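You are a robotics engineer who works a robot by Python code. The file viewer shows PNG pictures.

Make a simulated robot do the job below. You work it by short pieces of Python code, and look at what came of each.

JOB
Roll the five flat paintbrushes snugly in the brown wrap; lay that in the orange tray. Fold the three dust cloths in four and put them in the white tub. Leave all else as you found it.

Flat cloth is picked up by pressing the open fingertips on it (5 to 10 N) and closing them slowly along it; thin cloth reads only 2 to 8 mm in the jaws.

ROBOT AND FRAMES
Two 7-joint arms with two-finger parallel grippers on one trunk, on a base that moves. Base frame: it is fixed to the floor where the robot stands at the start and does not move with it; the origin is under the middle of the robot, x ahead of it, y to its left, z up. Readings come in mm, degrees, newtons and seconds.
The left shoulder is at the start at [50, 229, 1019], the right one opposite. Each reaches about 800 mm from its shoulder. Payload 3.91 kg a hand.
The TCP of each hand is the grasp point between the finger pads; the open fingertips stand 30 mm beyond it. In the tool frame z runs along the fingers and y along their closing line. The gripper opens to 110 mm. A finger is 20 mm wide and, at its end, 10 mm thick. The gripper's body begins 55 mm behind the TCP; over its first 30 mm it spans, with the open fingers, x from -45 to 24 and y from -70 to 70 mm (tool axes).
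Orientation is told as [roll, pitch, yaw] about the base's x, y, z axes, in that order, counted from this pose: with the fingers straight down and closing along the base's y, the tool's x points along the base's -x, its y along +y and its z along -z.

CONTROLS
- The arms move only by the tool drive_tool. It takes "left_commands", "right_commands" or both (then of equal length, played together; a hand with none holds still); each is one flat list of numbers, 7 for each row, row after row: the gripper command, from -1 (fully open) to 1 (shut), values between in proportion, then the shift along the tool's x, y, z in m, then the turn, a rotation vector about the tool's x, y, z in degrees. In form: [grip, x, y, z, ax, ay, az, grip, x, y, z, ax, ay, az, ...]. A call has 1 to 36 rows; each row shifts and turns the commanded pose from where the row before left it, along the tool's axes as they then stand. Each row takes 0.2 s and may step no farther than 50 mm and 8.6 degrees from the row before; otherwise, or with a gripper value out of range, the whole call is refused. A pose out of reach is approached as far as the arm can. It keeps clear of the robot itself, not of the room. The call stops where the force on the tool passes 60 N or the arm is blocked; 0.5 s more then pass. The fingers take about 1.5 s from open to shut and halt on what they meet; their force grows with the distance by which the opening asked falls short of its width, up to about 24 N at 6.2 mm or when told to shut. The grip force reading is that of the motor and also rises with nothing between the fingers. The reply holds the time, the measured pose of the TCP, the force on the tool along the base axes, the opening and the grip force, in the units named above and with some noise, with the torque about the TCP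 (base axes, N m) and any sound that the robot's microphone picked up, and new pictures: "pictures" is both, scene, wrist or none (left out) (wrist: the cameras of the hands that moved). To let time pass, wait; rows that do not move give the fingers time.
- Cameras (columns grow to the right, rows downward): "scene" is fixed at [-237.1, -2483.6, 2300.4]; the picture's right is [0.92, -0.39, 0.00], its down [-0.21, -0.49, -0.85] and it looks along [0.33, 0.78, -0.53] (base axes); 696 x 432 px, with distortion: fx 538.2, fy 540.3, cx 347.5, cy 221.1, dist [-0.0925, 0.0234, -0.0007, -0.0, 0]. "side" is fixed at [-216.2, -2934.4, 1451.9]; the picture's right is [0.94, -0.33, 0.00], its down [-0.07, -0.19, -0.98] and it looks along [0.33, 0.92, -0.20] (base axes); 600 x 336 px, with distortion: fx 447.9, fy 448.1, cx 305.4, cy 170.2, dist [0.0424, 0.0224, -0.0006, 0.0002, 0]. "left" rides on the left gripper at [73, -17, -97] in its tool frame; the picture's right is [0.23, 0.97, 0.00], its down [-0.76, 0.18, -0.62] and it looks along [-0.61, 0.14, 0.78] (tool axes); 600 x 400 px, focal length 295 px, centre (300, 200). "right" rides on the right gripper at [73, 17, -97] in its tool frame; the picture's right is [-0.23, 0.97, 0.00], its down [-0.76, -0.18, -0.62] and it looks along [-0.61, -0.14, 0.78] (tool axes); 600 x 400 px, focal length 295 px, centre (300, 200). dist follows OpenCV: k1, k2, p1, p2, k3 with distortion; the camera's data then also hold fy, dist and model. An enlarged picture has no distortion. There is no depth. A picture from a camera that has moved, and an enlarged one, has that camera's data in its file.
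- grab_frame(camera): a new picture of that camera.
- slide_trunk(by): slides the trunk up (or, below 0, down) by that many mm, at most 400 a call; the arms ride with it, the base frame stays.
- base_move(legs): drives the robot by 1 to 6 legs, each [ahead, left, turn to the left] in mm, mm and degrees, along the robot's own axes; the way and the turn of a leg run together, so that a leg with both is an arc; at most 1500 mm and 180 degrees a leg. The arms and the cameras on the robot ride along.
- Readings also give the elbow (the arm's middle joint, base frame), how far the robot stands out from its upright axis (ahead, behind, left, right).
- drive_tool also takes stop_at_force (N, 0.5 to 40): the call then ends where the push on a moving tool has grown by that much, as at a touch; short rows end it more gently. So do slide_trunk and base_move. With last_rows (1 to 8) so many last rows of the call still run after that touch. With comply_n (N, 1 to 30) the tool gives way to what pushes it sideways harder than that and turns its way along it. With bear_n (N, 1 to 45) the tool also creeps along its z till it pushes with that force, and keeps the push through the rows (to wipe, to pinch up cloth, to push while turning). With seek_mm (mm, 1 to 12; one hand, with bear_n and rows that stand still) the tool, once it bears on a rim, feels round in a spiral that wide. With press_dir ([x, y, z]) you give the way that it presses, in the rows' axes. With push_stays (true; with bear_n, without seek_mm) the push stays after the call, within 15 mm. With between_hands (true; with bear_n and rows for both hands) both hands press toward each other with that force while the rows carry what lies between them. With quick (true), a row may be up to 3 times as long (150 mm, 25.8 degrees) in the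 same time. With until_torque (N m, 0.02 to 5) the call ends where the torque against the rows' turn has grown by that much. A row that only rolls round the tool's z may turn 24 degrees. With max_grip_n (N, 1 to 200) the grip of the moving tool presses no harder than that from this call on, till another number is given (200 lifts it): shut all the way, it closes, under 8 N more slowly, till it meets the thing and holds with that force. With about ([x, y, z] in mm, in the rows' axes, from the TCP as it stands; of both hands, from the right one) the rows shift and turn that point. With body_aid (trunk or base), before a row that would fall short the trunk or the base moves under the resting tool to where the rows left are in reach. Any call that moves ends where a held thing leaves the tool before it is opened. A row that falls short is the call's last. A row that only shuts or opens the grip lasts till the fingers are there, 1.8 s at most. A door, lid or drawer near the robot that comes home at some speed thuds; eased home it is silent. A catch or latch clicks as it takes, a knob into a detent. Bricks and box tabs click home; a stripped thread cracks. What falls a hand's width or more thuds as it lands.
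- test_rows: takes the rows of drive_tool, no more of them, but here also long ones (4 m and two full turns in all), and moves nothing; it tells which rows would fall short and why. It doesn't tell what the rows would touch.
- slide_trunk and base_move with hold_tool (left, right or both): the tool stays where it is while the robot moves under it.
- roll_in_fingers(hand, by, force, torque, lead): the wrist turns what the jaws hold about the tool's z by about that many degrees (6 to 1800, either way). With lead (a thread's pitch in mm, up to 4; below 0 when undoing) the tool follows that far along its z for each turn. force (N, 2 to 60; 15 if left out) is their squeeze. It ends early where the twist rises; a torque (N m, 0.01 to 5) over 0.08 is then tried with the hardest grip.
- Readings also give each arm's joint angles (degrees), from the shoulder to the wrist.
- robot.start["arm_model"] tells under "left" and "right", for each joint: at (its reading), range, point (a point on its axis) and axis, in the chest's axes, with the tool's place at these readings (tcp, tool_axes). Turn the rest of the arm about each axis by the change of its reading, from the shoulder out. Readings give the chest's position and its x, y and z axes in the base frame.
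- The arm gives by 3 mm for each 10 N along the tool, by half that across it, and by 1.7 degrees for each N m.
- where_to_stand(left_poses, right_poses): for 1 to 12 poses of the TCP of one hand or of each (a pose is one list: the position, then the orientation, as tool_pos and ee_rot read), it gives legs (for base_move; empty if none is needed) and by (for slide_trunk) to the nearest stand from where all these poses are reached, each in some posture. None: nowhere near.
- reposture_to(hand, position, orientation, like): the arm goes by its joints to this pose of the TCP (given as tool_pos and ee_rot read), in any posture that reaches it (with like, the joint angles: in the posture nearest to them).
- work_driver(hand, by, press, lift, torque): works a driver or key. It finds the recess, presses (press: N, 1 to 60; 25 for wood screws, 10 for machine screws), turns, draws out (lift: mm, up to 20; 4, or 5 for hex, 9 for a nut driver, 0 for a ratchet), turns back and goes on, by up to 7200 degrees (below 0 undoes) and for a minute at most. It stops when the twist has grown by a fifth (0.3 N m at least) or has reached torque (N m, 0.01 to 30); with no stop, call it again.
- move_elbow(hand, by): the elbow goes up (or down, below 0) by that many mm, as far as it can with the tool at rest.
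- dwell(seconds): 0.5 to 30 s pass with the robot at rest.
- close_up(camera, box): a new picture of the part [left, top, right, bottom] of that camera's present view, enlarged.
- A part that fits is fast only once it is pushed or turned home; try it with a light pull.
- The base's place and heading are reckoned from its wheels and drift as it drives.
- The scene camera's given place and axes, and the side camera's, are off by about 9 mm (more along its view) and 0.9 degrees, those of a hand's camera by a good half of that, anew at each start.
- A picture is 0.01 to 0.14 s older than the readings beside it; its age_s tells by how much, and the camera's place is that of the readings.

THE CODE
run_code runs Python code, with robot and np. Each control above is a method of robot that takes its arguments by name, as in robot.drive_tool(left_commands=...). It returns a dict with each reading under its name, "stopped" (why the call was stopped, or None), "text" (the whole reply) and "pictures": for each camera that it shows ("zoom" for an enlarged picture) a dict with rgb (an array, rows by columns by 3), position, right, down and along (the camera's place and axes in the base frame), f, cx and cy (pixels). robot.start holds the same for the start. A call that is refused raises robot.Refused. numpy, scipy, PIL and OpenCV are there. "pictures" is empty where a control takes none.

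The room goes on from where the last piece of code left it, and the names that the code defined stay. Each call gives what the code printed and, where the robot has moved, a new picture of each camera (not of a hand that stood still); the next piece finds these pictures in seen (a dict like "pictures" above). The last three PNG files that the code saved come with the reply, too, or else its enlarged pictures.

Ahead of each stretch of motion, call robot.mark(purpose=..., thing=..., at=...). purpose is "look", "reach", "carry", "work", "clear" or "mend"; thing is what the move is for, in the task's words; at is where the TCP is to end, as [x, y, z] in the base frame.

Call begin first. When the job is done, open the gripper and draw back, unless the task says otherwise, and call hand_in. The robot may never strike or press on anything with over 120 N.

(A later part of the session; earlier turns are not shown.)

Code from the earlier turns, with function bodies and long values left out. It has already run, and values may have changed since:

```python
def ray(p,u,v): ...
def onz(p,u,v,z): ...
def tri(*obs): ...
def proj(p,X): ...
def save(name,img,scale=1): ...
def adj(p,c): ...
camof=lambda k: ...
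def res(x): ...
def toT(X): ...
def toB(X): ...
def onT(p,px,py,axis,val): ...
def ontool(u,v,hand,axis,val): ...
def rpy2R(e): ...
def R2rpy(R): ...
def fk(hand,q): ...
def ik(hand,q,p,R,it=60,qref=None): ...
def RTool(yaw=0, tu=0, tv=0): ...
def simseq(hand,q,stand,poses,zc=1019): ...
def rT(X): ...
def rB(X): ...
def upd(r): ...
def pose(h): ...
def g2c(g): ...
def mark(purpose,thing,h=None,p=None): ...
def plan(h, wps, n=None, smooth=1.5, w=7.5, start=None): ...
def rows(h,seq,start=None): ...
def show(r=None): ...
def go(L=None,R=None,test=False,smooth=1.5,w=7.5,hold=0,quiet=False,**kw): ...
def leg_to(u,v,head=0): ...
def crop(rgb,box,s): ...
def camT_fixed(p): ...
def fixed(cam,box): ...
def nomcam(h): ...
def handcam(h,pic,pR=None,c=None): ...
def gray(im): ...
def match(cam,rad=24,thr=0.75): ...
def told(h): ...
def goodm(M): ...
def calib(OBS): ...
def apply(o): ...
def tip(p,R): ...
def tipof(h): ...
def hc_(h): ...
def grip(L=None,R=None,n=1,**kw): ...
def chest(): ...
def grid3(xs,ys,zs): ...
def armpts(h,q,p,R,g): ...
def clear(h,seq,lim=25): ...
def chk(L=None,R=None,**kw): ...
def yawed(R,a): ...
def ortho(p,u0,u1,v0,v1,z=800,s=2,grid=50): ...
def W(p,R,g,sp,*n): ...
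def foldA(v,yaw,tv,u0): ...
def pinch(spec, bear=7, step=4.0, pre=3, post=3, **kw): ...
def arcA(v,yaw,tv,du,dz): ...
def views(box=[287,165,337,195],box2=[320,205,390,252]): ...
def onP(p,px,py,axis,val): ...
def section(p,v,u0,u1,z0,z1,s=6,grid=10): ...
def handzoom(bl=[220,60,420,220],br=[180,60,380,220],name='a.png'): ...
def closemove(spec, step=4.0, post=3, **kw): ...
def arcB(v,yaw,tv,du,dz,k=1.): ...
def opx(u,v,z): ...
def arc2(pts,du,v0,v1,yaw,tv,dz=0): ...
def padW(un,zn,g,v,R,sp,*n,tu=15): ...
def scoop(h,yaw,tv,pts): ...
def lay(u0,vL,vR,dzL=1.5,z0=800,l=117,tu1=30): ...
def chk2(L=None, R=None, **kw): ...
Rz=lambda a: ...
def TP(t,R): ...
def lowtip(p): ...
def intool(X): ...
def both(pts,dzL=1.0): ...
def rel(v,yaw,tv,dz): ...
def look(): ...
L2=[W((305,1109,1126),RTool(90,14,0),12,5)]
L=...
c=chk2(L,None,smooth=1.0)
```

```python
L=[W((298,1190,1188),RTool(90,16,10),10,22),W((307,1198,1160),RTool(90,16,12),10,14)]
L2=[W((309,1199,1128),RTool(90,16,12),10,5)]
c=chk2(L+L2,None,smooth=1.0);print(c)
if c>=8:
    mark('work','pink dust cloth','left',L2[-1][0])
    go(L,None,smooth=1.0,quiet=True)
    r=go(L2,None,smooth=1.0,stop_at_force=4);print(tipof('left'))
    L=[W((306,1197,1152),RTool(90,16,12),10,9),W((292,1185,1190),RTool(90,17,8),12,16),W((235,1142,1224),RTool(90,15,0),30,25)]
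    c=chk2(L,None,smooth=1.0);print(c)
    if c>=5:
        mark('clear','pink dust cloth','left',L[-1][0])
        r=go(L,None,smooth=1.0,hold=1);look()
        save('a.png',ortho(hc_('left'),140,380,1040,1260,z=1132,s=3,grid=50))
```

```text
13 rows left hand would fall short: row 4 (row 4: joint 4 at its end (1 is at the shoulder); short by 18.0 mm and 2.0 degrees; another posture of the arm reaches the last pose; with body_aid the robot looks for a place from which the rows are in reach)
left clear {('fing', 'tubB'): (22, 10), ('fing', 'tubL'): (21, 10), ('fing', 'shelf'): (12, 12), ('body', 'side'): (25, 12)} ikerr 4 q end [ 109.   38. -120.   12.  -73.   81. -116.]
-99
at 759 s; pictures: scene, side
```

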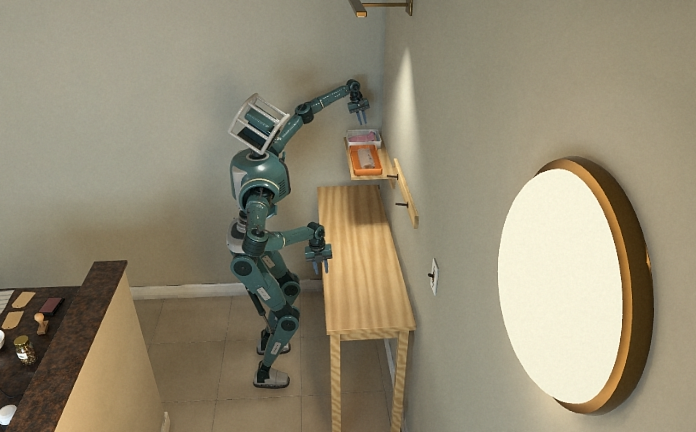

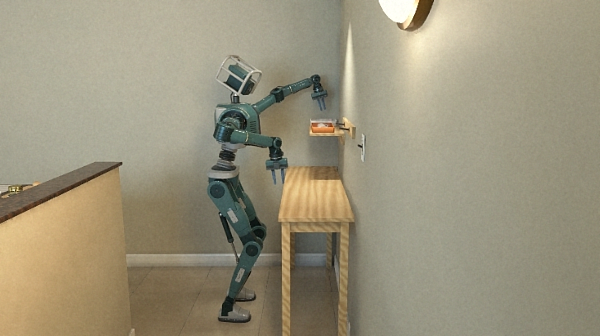

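```python
L=[W((296,1188,1188),RTool(90,21,15),10,22),W((307,1198,1160),RTool(90,20,17),10,14)]
L2=[W((309,1199,1128),RTool(90,19,17),10,5)]
c=chk2(L+L2,None,smooth=1.0);print(c)
if c>=8:
    mark('work','pink dust cloth','left',L2[-1][0])
    go(L,None,smooth=1.0,quiet=True)
    r=go(L2,None,smooth=1.0,stop_at_force=4);print(tipof('left'))
    L=[W((307,1198,1152),RTool(90,20,17),10,9),W((290,1182,1188),RTool(90,21,10),12,16),W((232,1142,1224),RTool(90,16,0),30,25)]
    c=chk2(L,None,smooth=1.0);print(c)
    if c>=5:
        mark('clear','pink dust cloth','left',L[-1][0])
        r=go(L,None,smooth=1.0,hold=1);look()
        save('a.png',ortho(hc_('left'),140,380,1040,1260,z=1132,s=3,grid=50))
```

```text
13 rows every row is in reach
left clear {('fing', 'tubB'): (22, 12), ('fing', 'tubL'): (21, 12), ('fing', 'shelf'): (10, 12)} ikerr 0 q end [ 116.   48. -125.   37.  -80.   73. -101.]
10
left [ 299.3 1189.9 1157.3] z [0.31, 0.29, -0.91] y [-0.95, 0.0, -0.32] gap 9.6 gf 0.1 F [ 0.7 -0.3  3.9] elbow [ -49.2 1047.  1287. ] q [ 116.   48. -122.   36.  -82.   74. -101.]
right [-15.4 255.7 930. ] z [0.1, 0.04, -0.99] y [0.99, -0.02, 0.1] gap 31.6 gf 0.0 F [ 0.2 -0.   0.1] elbow [-259.9   63.4 1197. ] q [  81.   93. -101.  135. -107.   70.  -45.]
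t 762.4 chest [-308.1  602.8 1201.1] stopped None
  > left joints allow a turn about the tool's z of: [70.0, -270.0]
  > stops so far: 1
[ 308.5 1198.6 1130.2]
10 rows every row is in reach
left clear {('fing', 'shelf'): (16, 0), ('fing', 'tubB'): (23, 0), ('fing', 'tubL'): (22, 0)} ikerr 0 q end [ 132.   55. -118.   47.  -75.   95. -101.]
16
left [ 224.2 1141.9 1251.3] z [0.28, 0.0, -0.96] y [-0.96, -0.0, -0.28] gap 30.4 gf 0.0 F [ 0.6 -0.9 -0.1] elbow [-106.4 1076.4 1318.9] q [ 131.   56. -116.   48.  -76.   95. -100.]
right [-15.1 256.  930.1] z [0.1, 0.04, -0.99] y [0.99, -0.02, 0.1] gap 31.6 gf 0.1 F [0.4 0.  0.1] elbow [-259.9   63.4 1197. ] q [  81.   93. -101.  135. -107.   70.  -45.]
t 765.0 chest [-307.8  603.1 1201.1] stopped None
  > left joints allow a turn about the tool's z of: [70.0, -270.0]
  > stops so far: 1
at 765 s; pictures: scene, left, side, b.png, c.png, a.png
```

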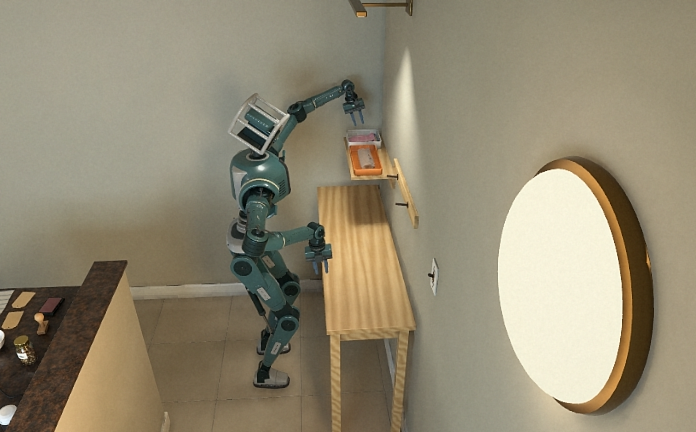

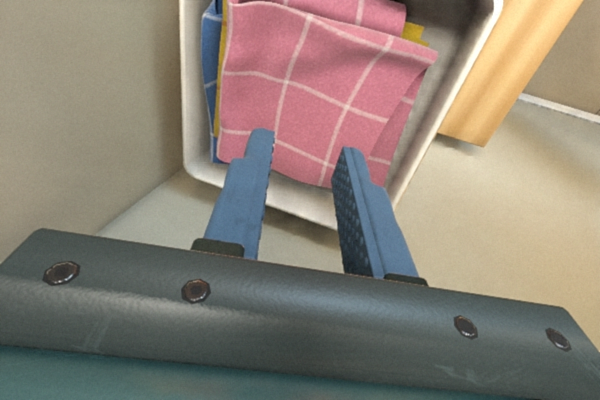

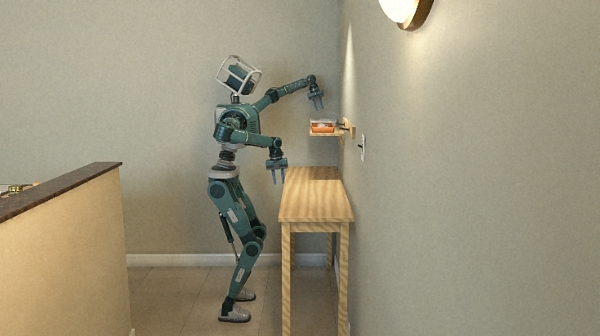

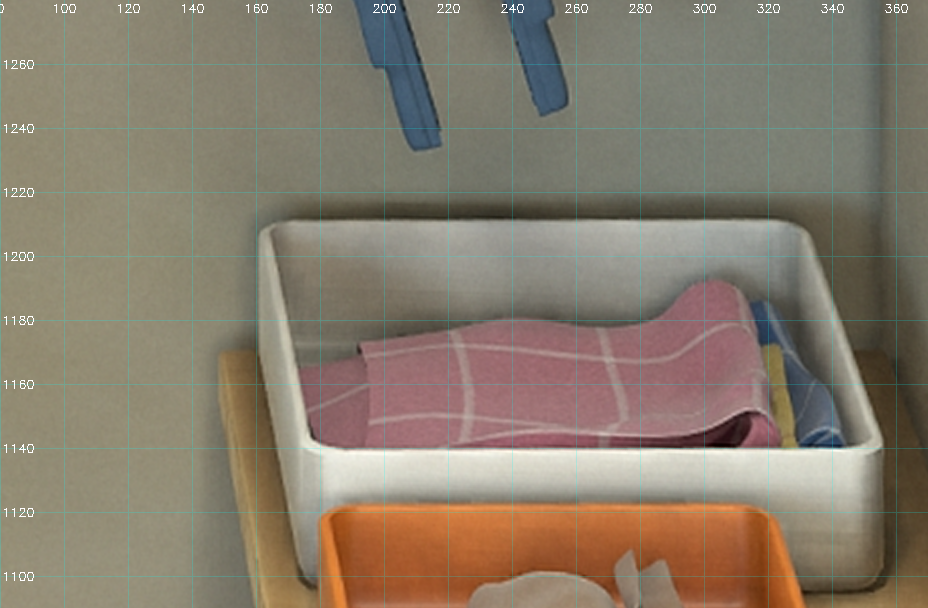

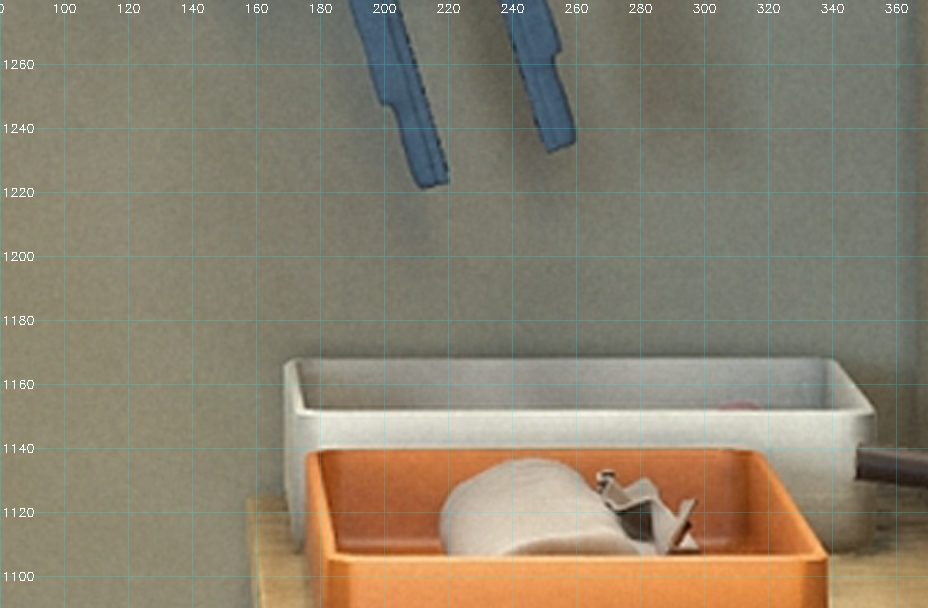

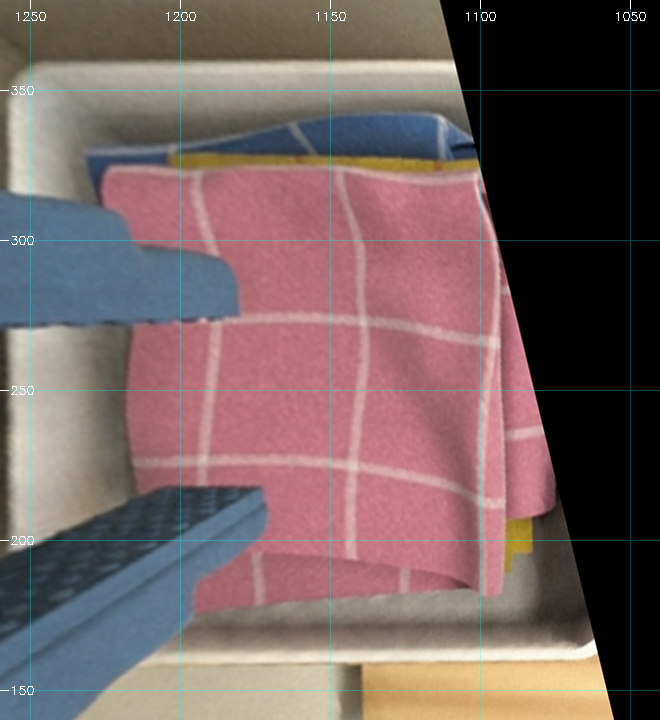

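```python
L=[W((120,1040,1232),RTool(90,10,0),60,40),W((70,860,1215),RTool(90,6,0),100,40)]
R=[W(tipof('right')+[-15,0,5],pose('right')[1],100,5,6)]
c=chk2(L,R);print(c)
if c>=15:
    mark('clear','dust cloths in the white tub','left',L[-1][0])
    r=go(L,R,hold=1)
    save('a.png',ortho(hc_('left'),140,380,740,1260,z=1125,s=2,grid=50))
    save('b.png',fixed('scene',[335,120,400,182])['rgb'])
    save('c.png',fixed('side',[300,108,350,140])['rgb'])
```

```text
10 rows every row is in reach
left clear {} ikerr 0 q end [ 146.   58. -112.  112.  -59.  101.  -38.]
right clear {} ikerr 0 q end [  81.   96. -101.  138. -107.   71.  -45.]
between hands (355, 'upper', 'upper', 0)
25
left [  67.9  859.8 1245.8] z [0.1, -0.0, -0.99] y [-0.99, -0.0, -0.1] gap 100.4 gf 0.1 F [ 0.5 -0.9  0.1] elbow [-149.9 1082.7 1349.2] q [ 148.   58. -114.  111.  -58.  100.  -39.]
right [-30.  256.5 934.2] z [0.1, 0.04, -0.99] y [0.99, -0.02, 0.1] gap 100.4 gf 0.0 F [ 0.3 -0.1 -0.2] elbow [-275.8   63.2 1199. ] q [  81.   96. -100.  138. -107.   70.  -45.]
t 767.4 chest [-307.8  603.2 1201. ] stopped None
  > left joints allow a turn about the tool's z of: [140.0, -220.0]
  > right joints allow a turn about the tool's z of: [210.0, -120.0]
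  > stops so far: 1
at 767 s; pictures: scene, right, left, side, a.png, b.png, c.png
```

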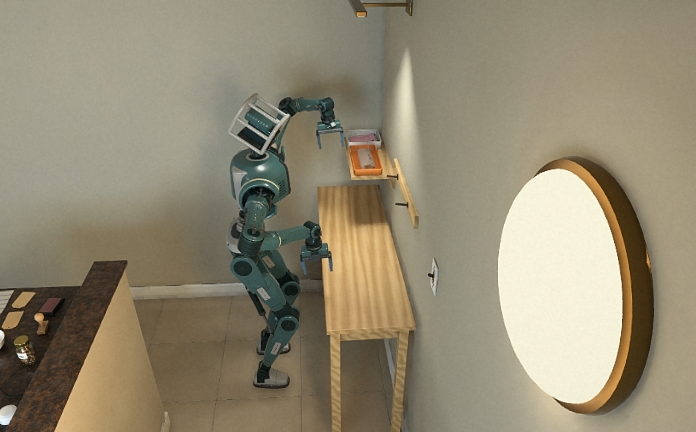

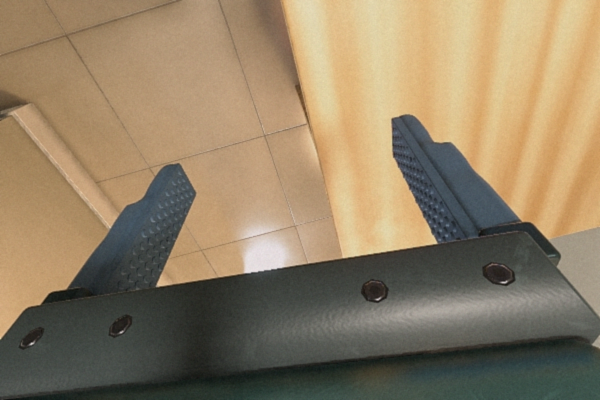

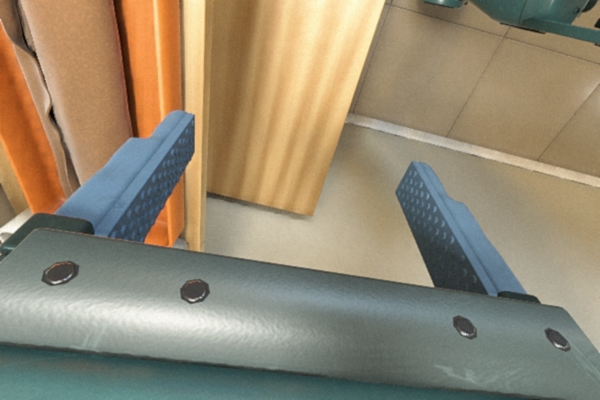

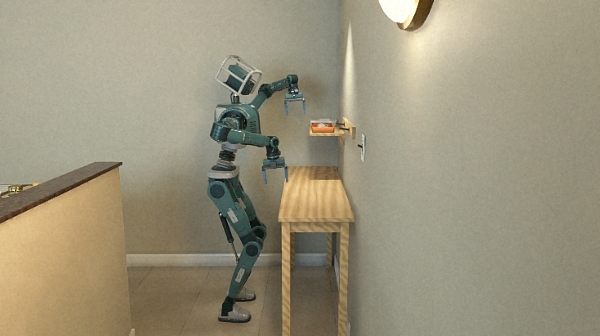

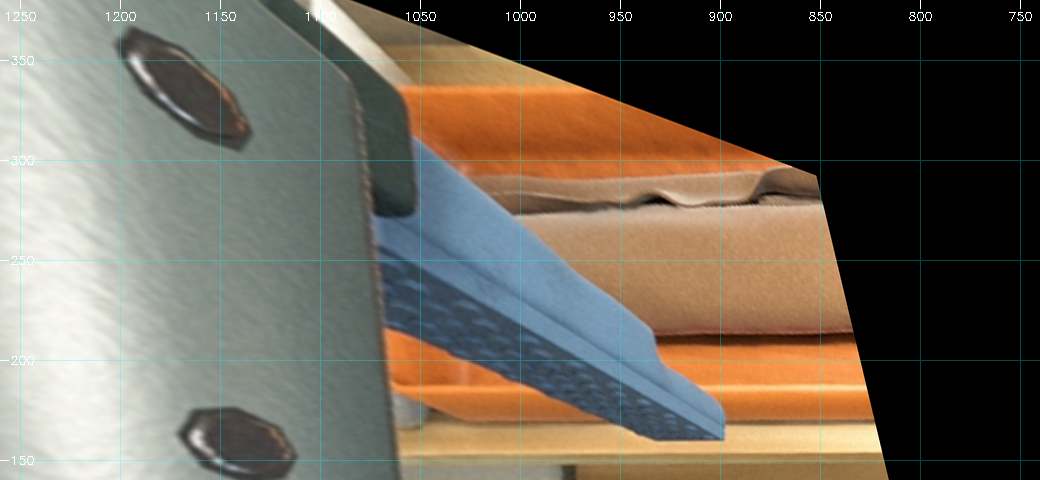

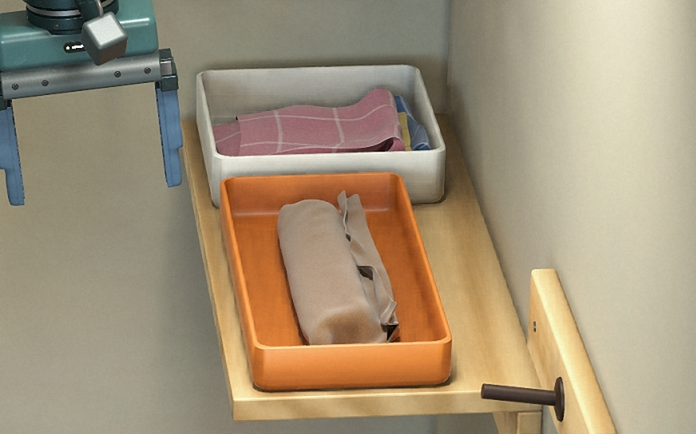

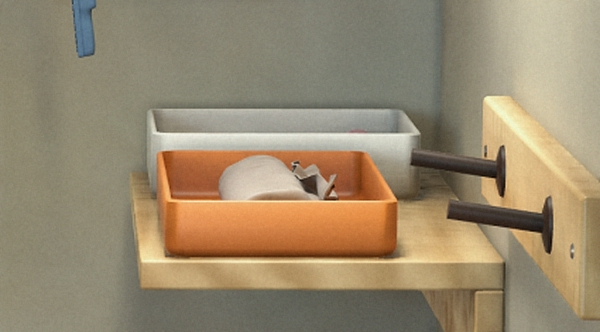

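```python
a=robot.start['pictures']['scene']['rgb'];b=robot.grab_frame(camera='scene')['pictures']['scene']['rgb']
save('a.png',np.hstack([a[100:345,290:460],b[100:345,290:460]]),3)
save('b.png',np.hstack([a[260:432,0:140],b[260:432,0:140]]),3)
save('c.png',fixed('scene',[352,143,384,178])['rgb'])
```

```text
at 767 s; pictures: a.png, b.png, c.png
```

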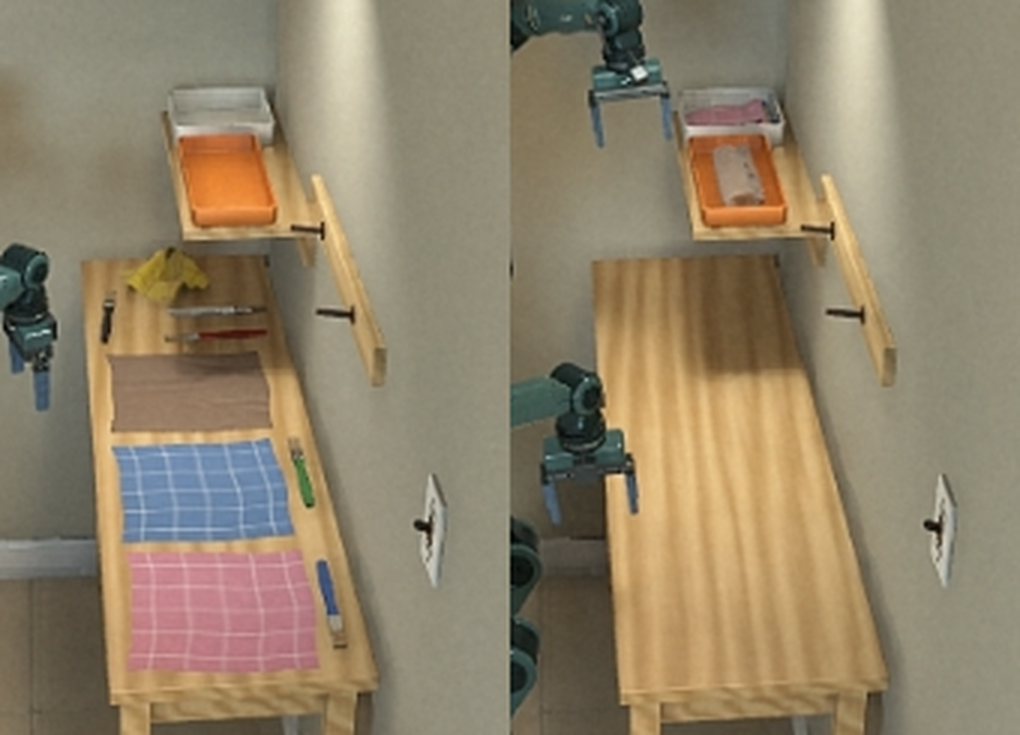

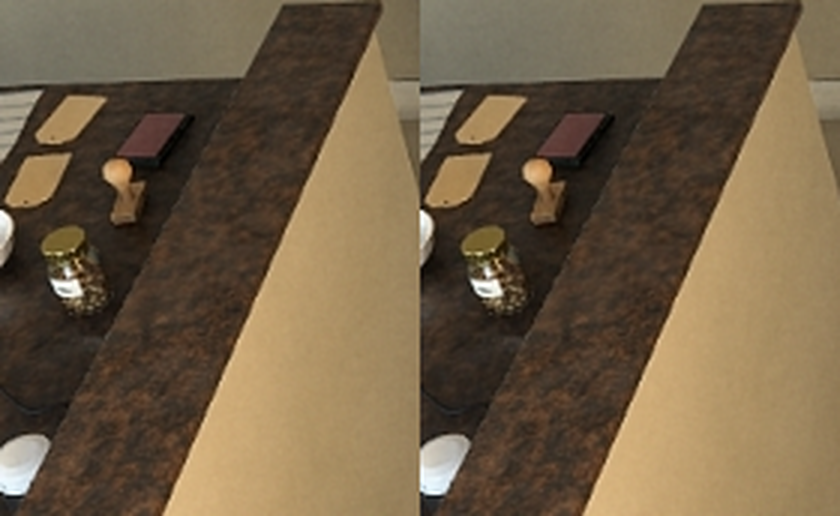

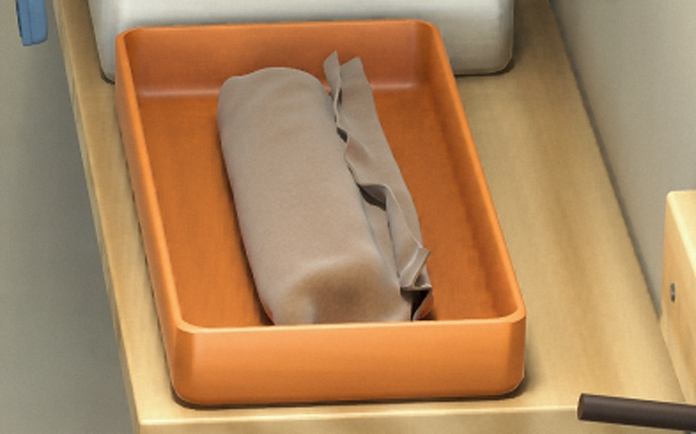

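Request:
hand_in()

```text
Handed in.
```

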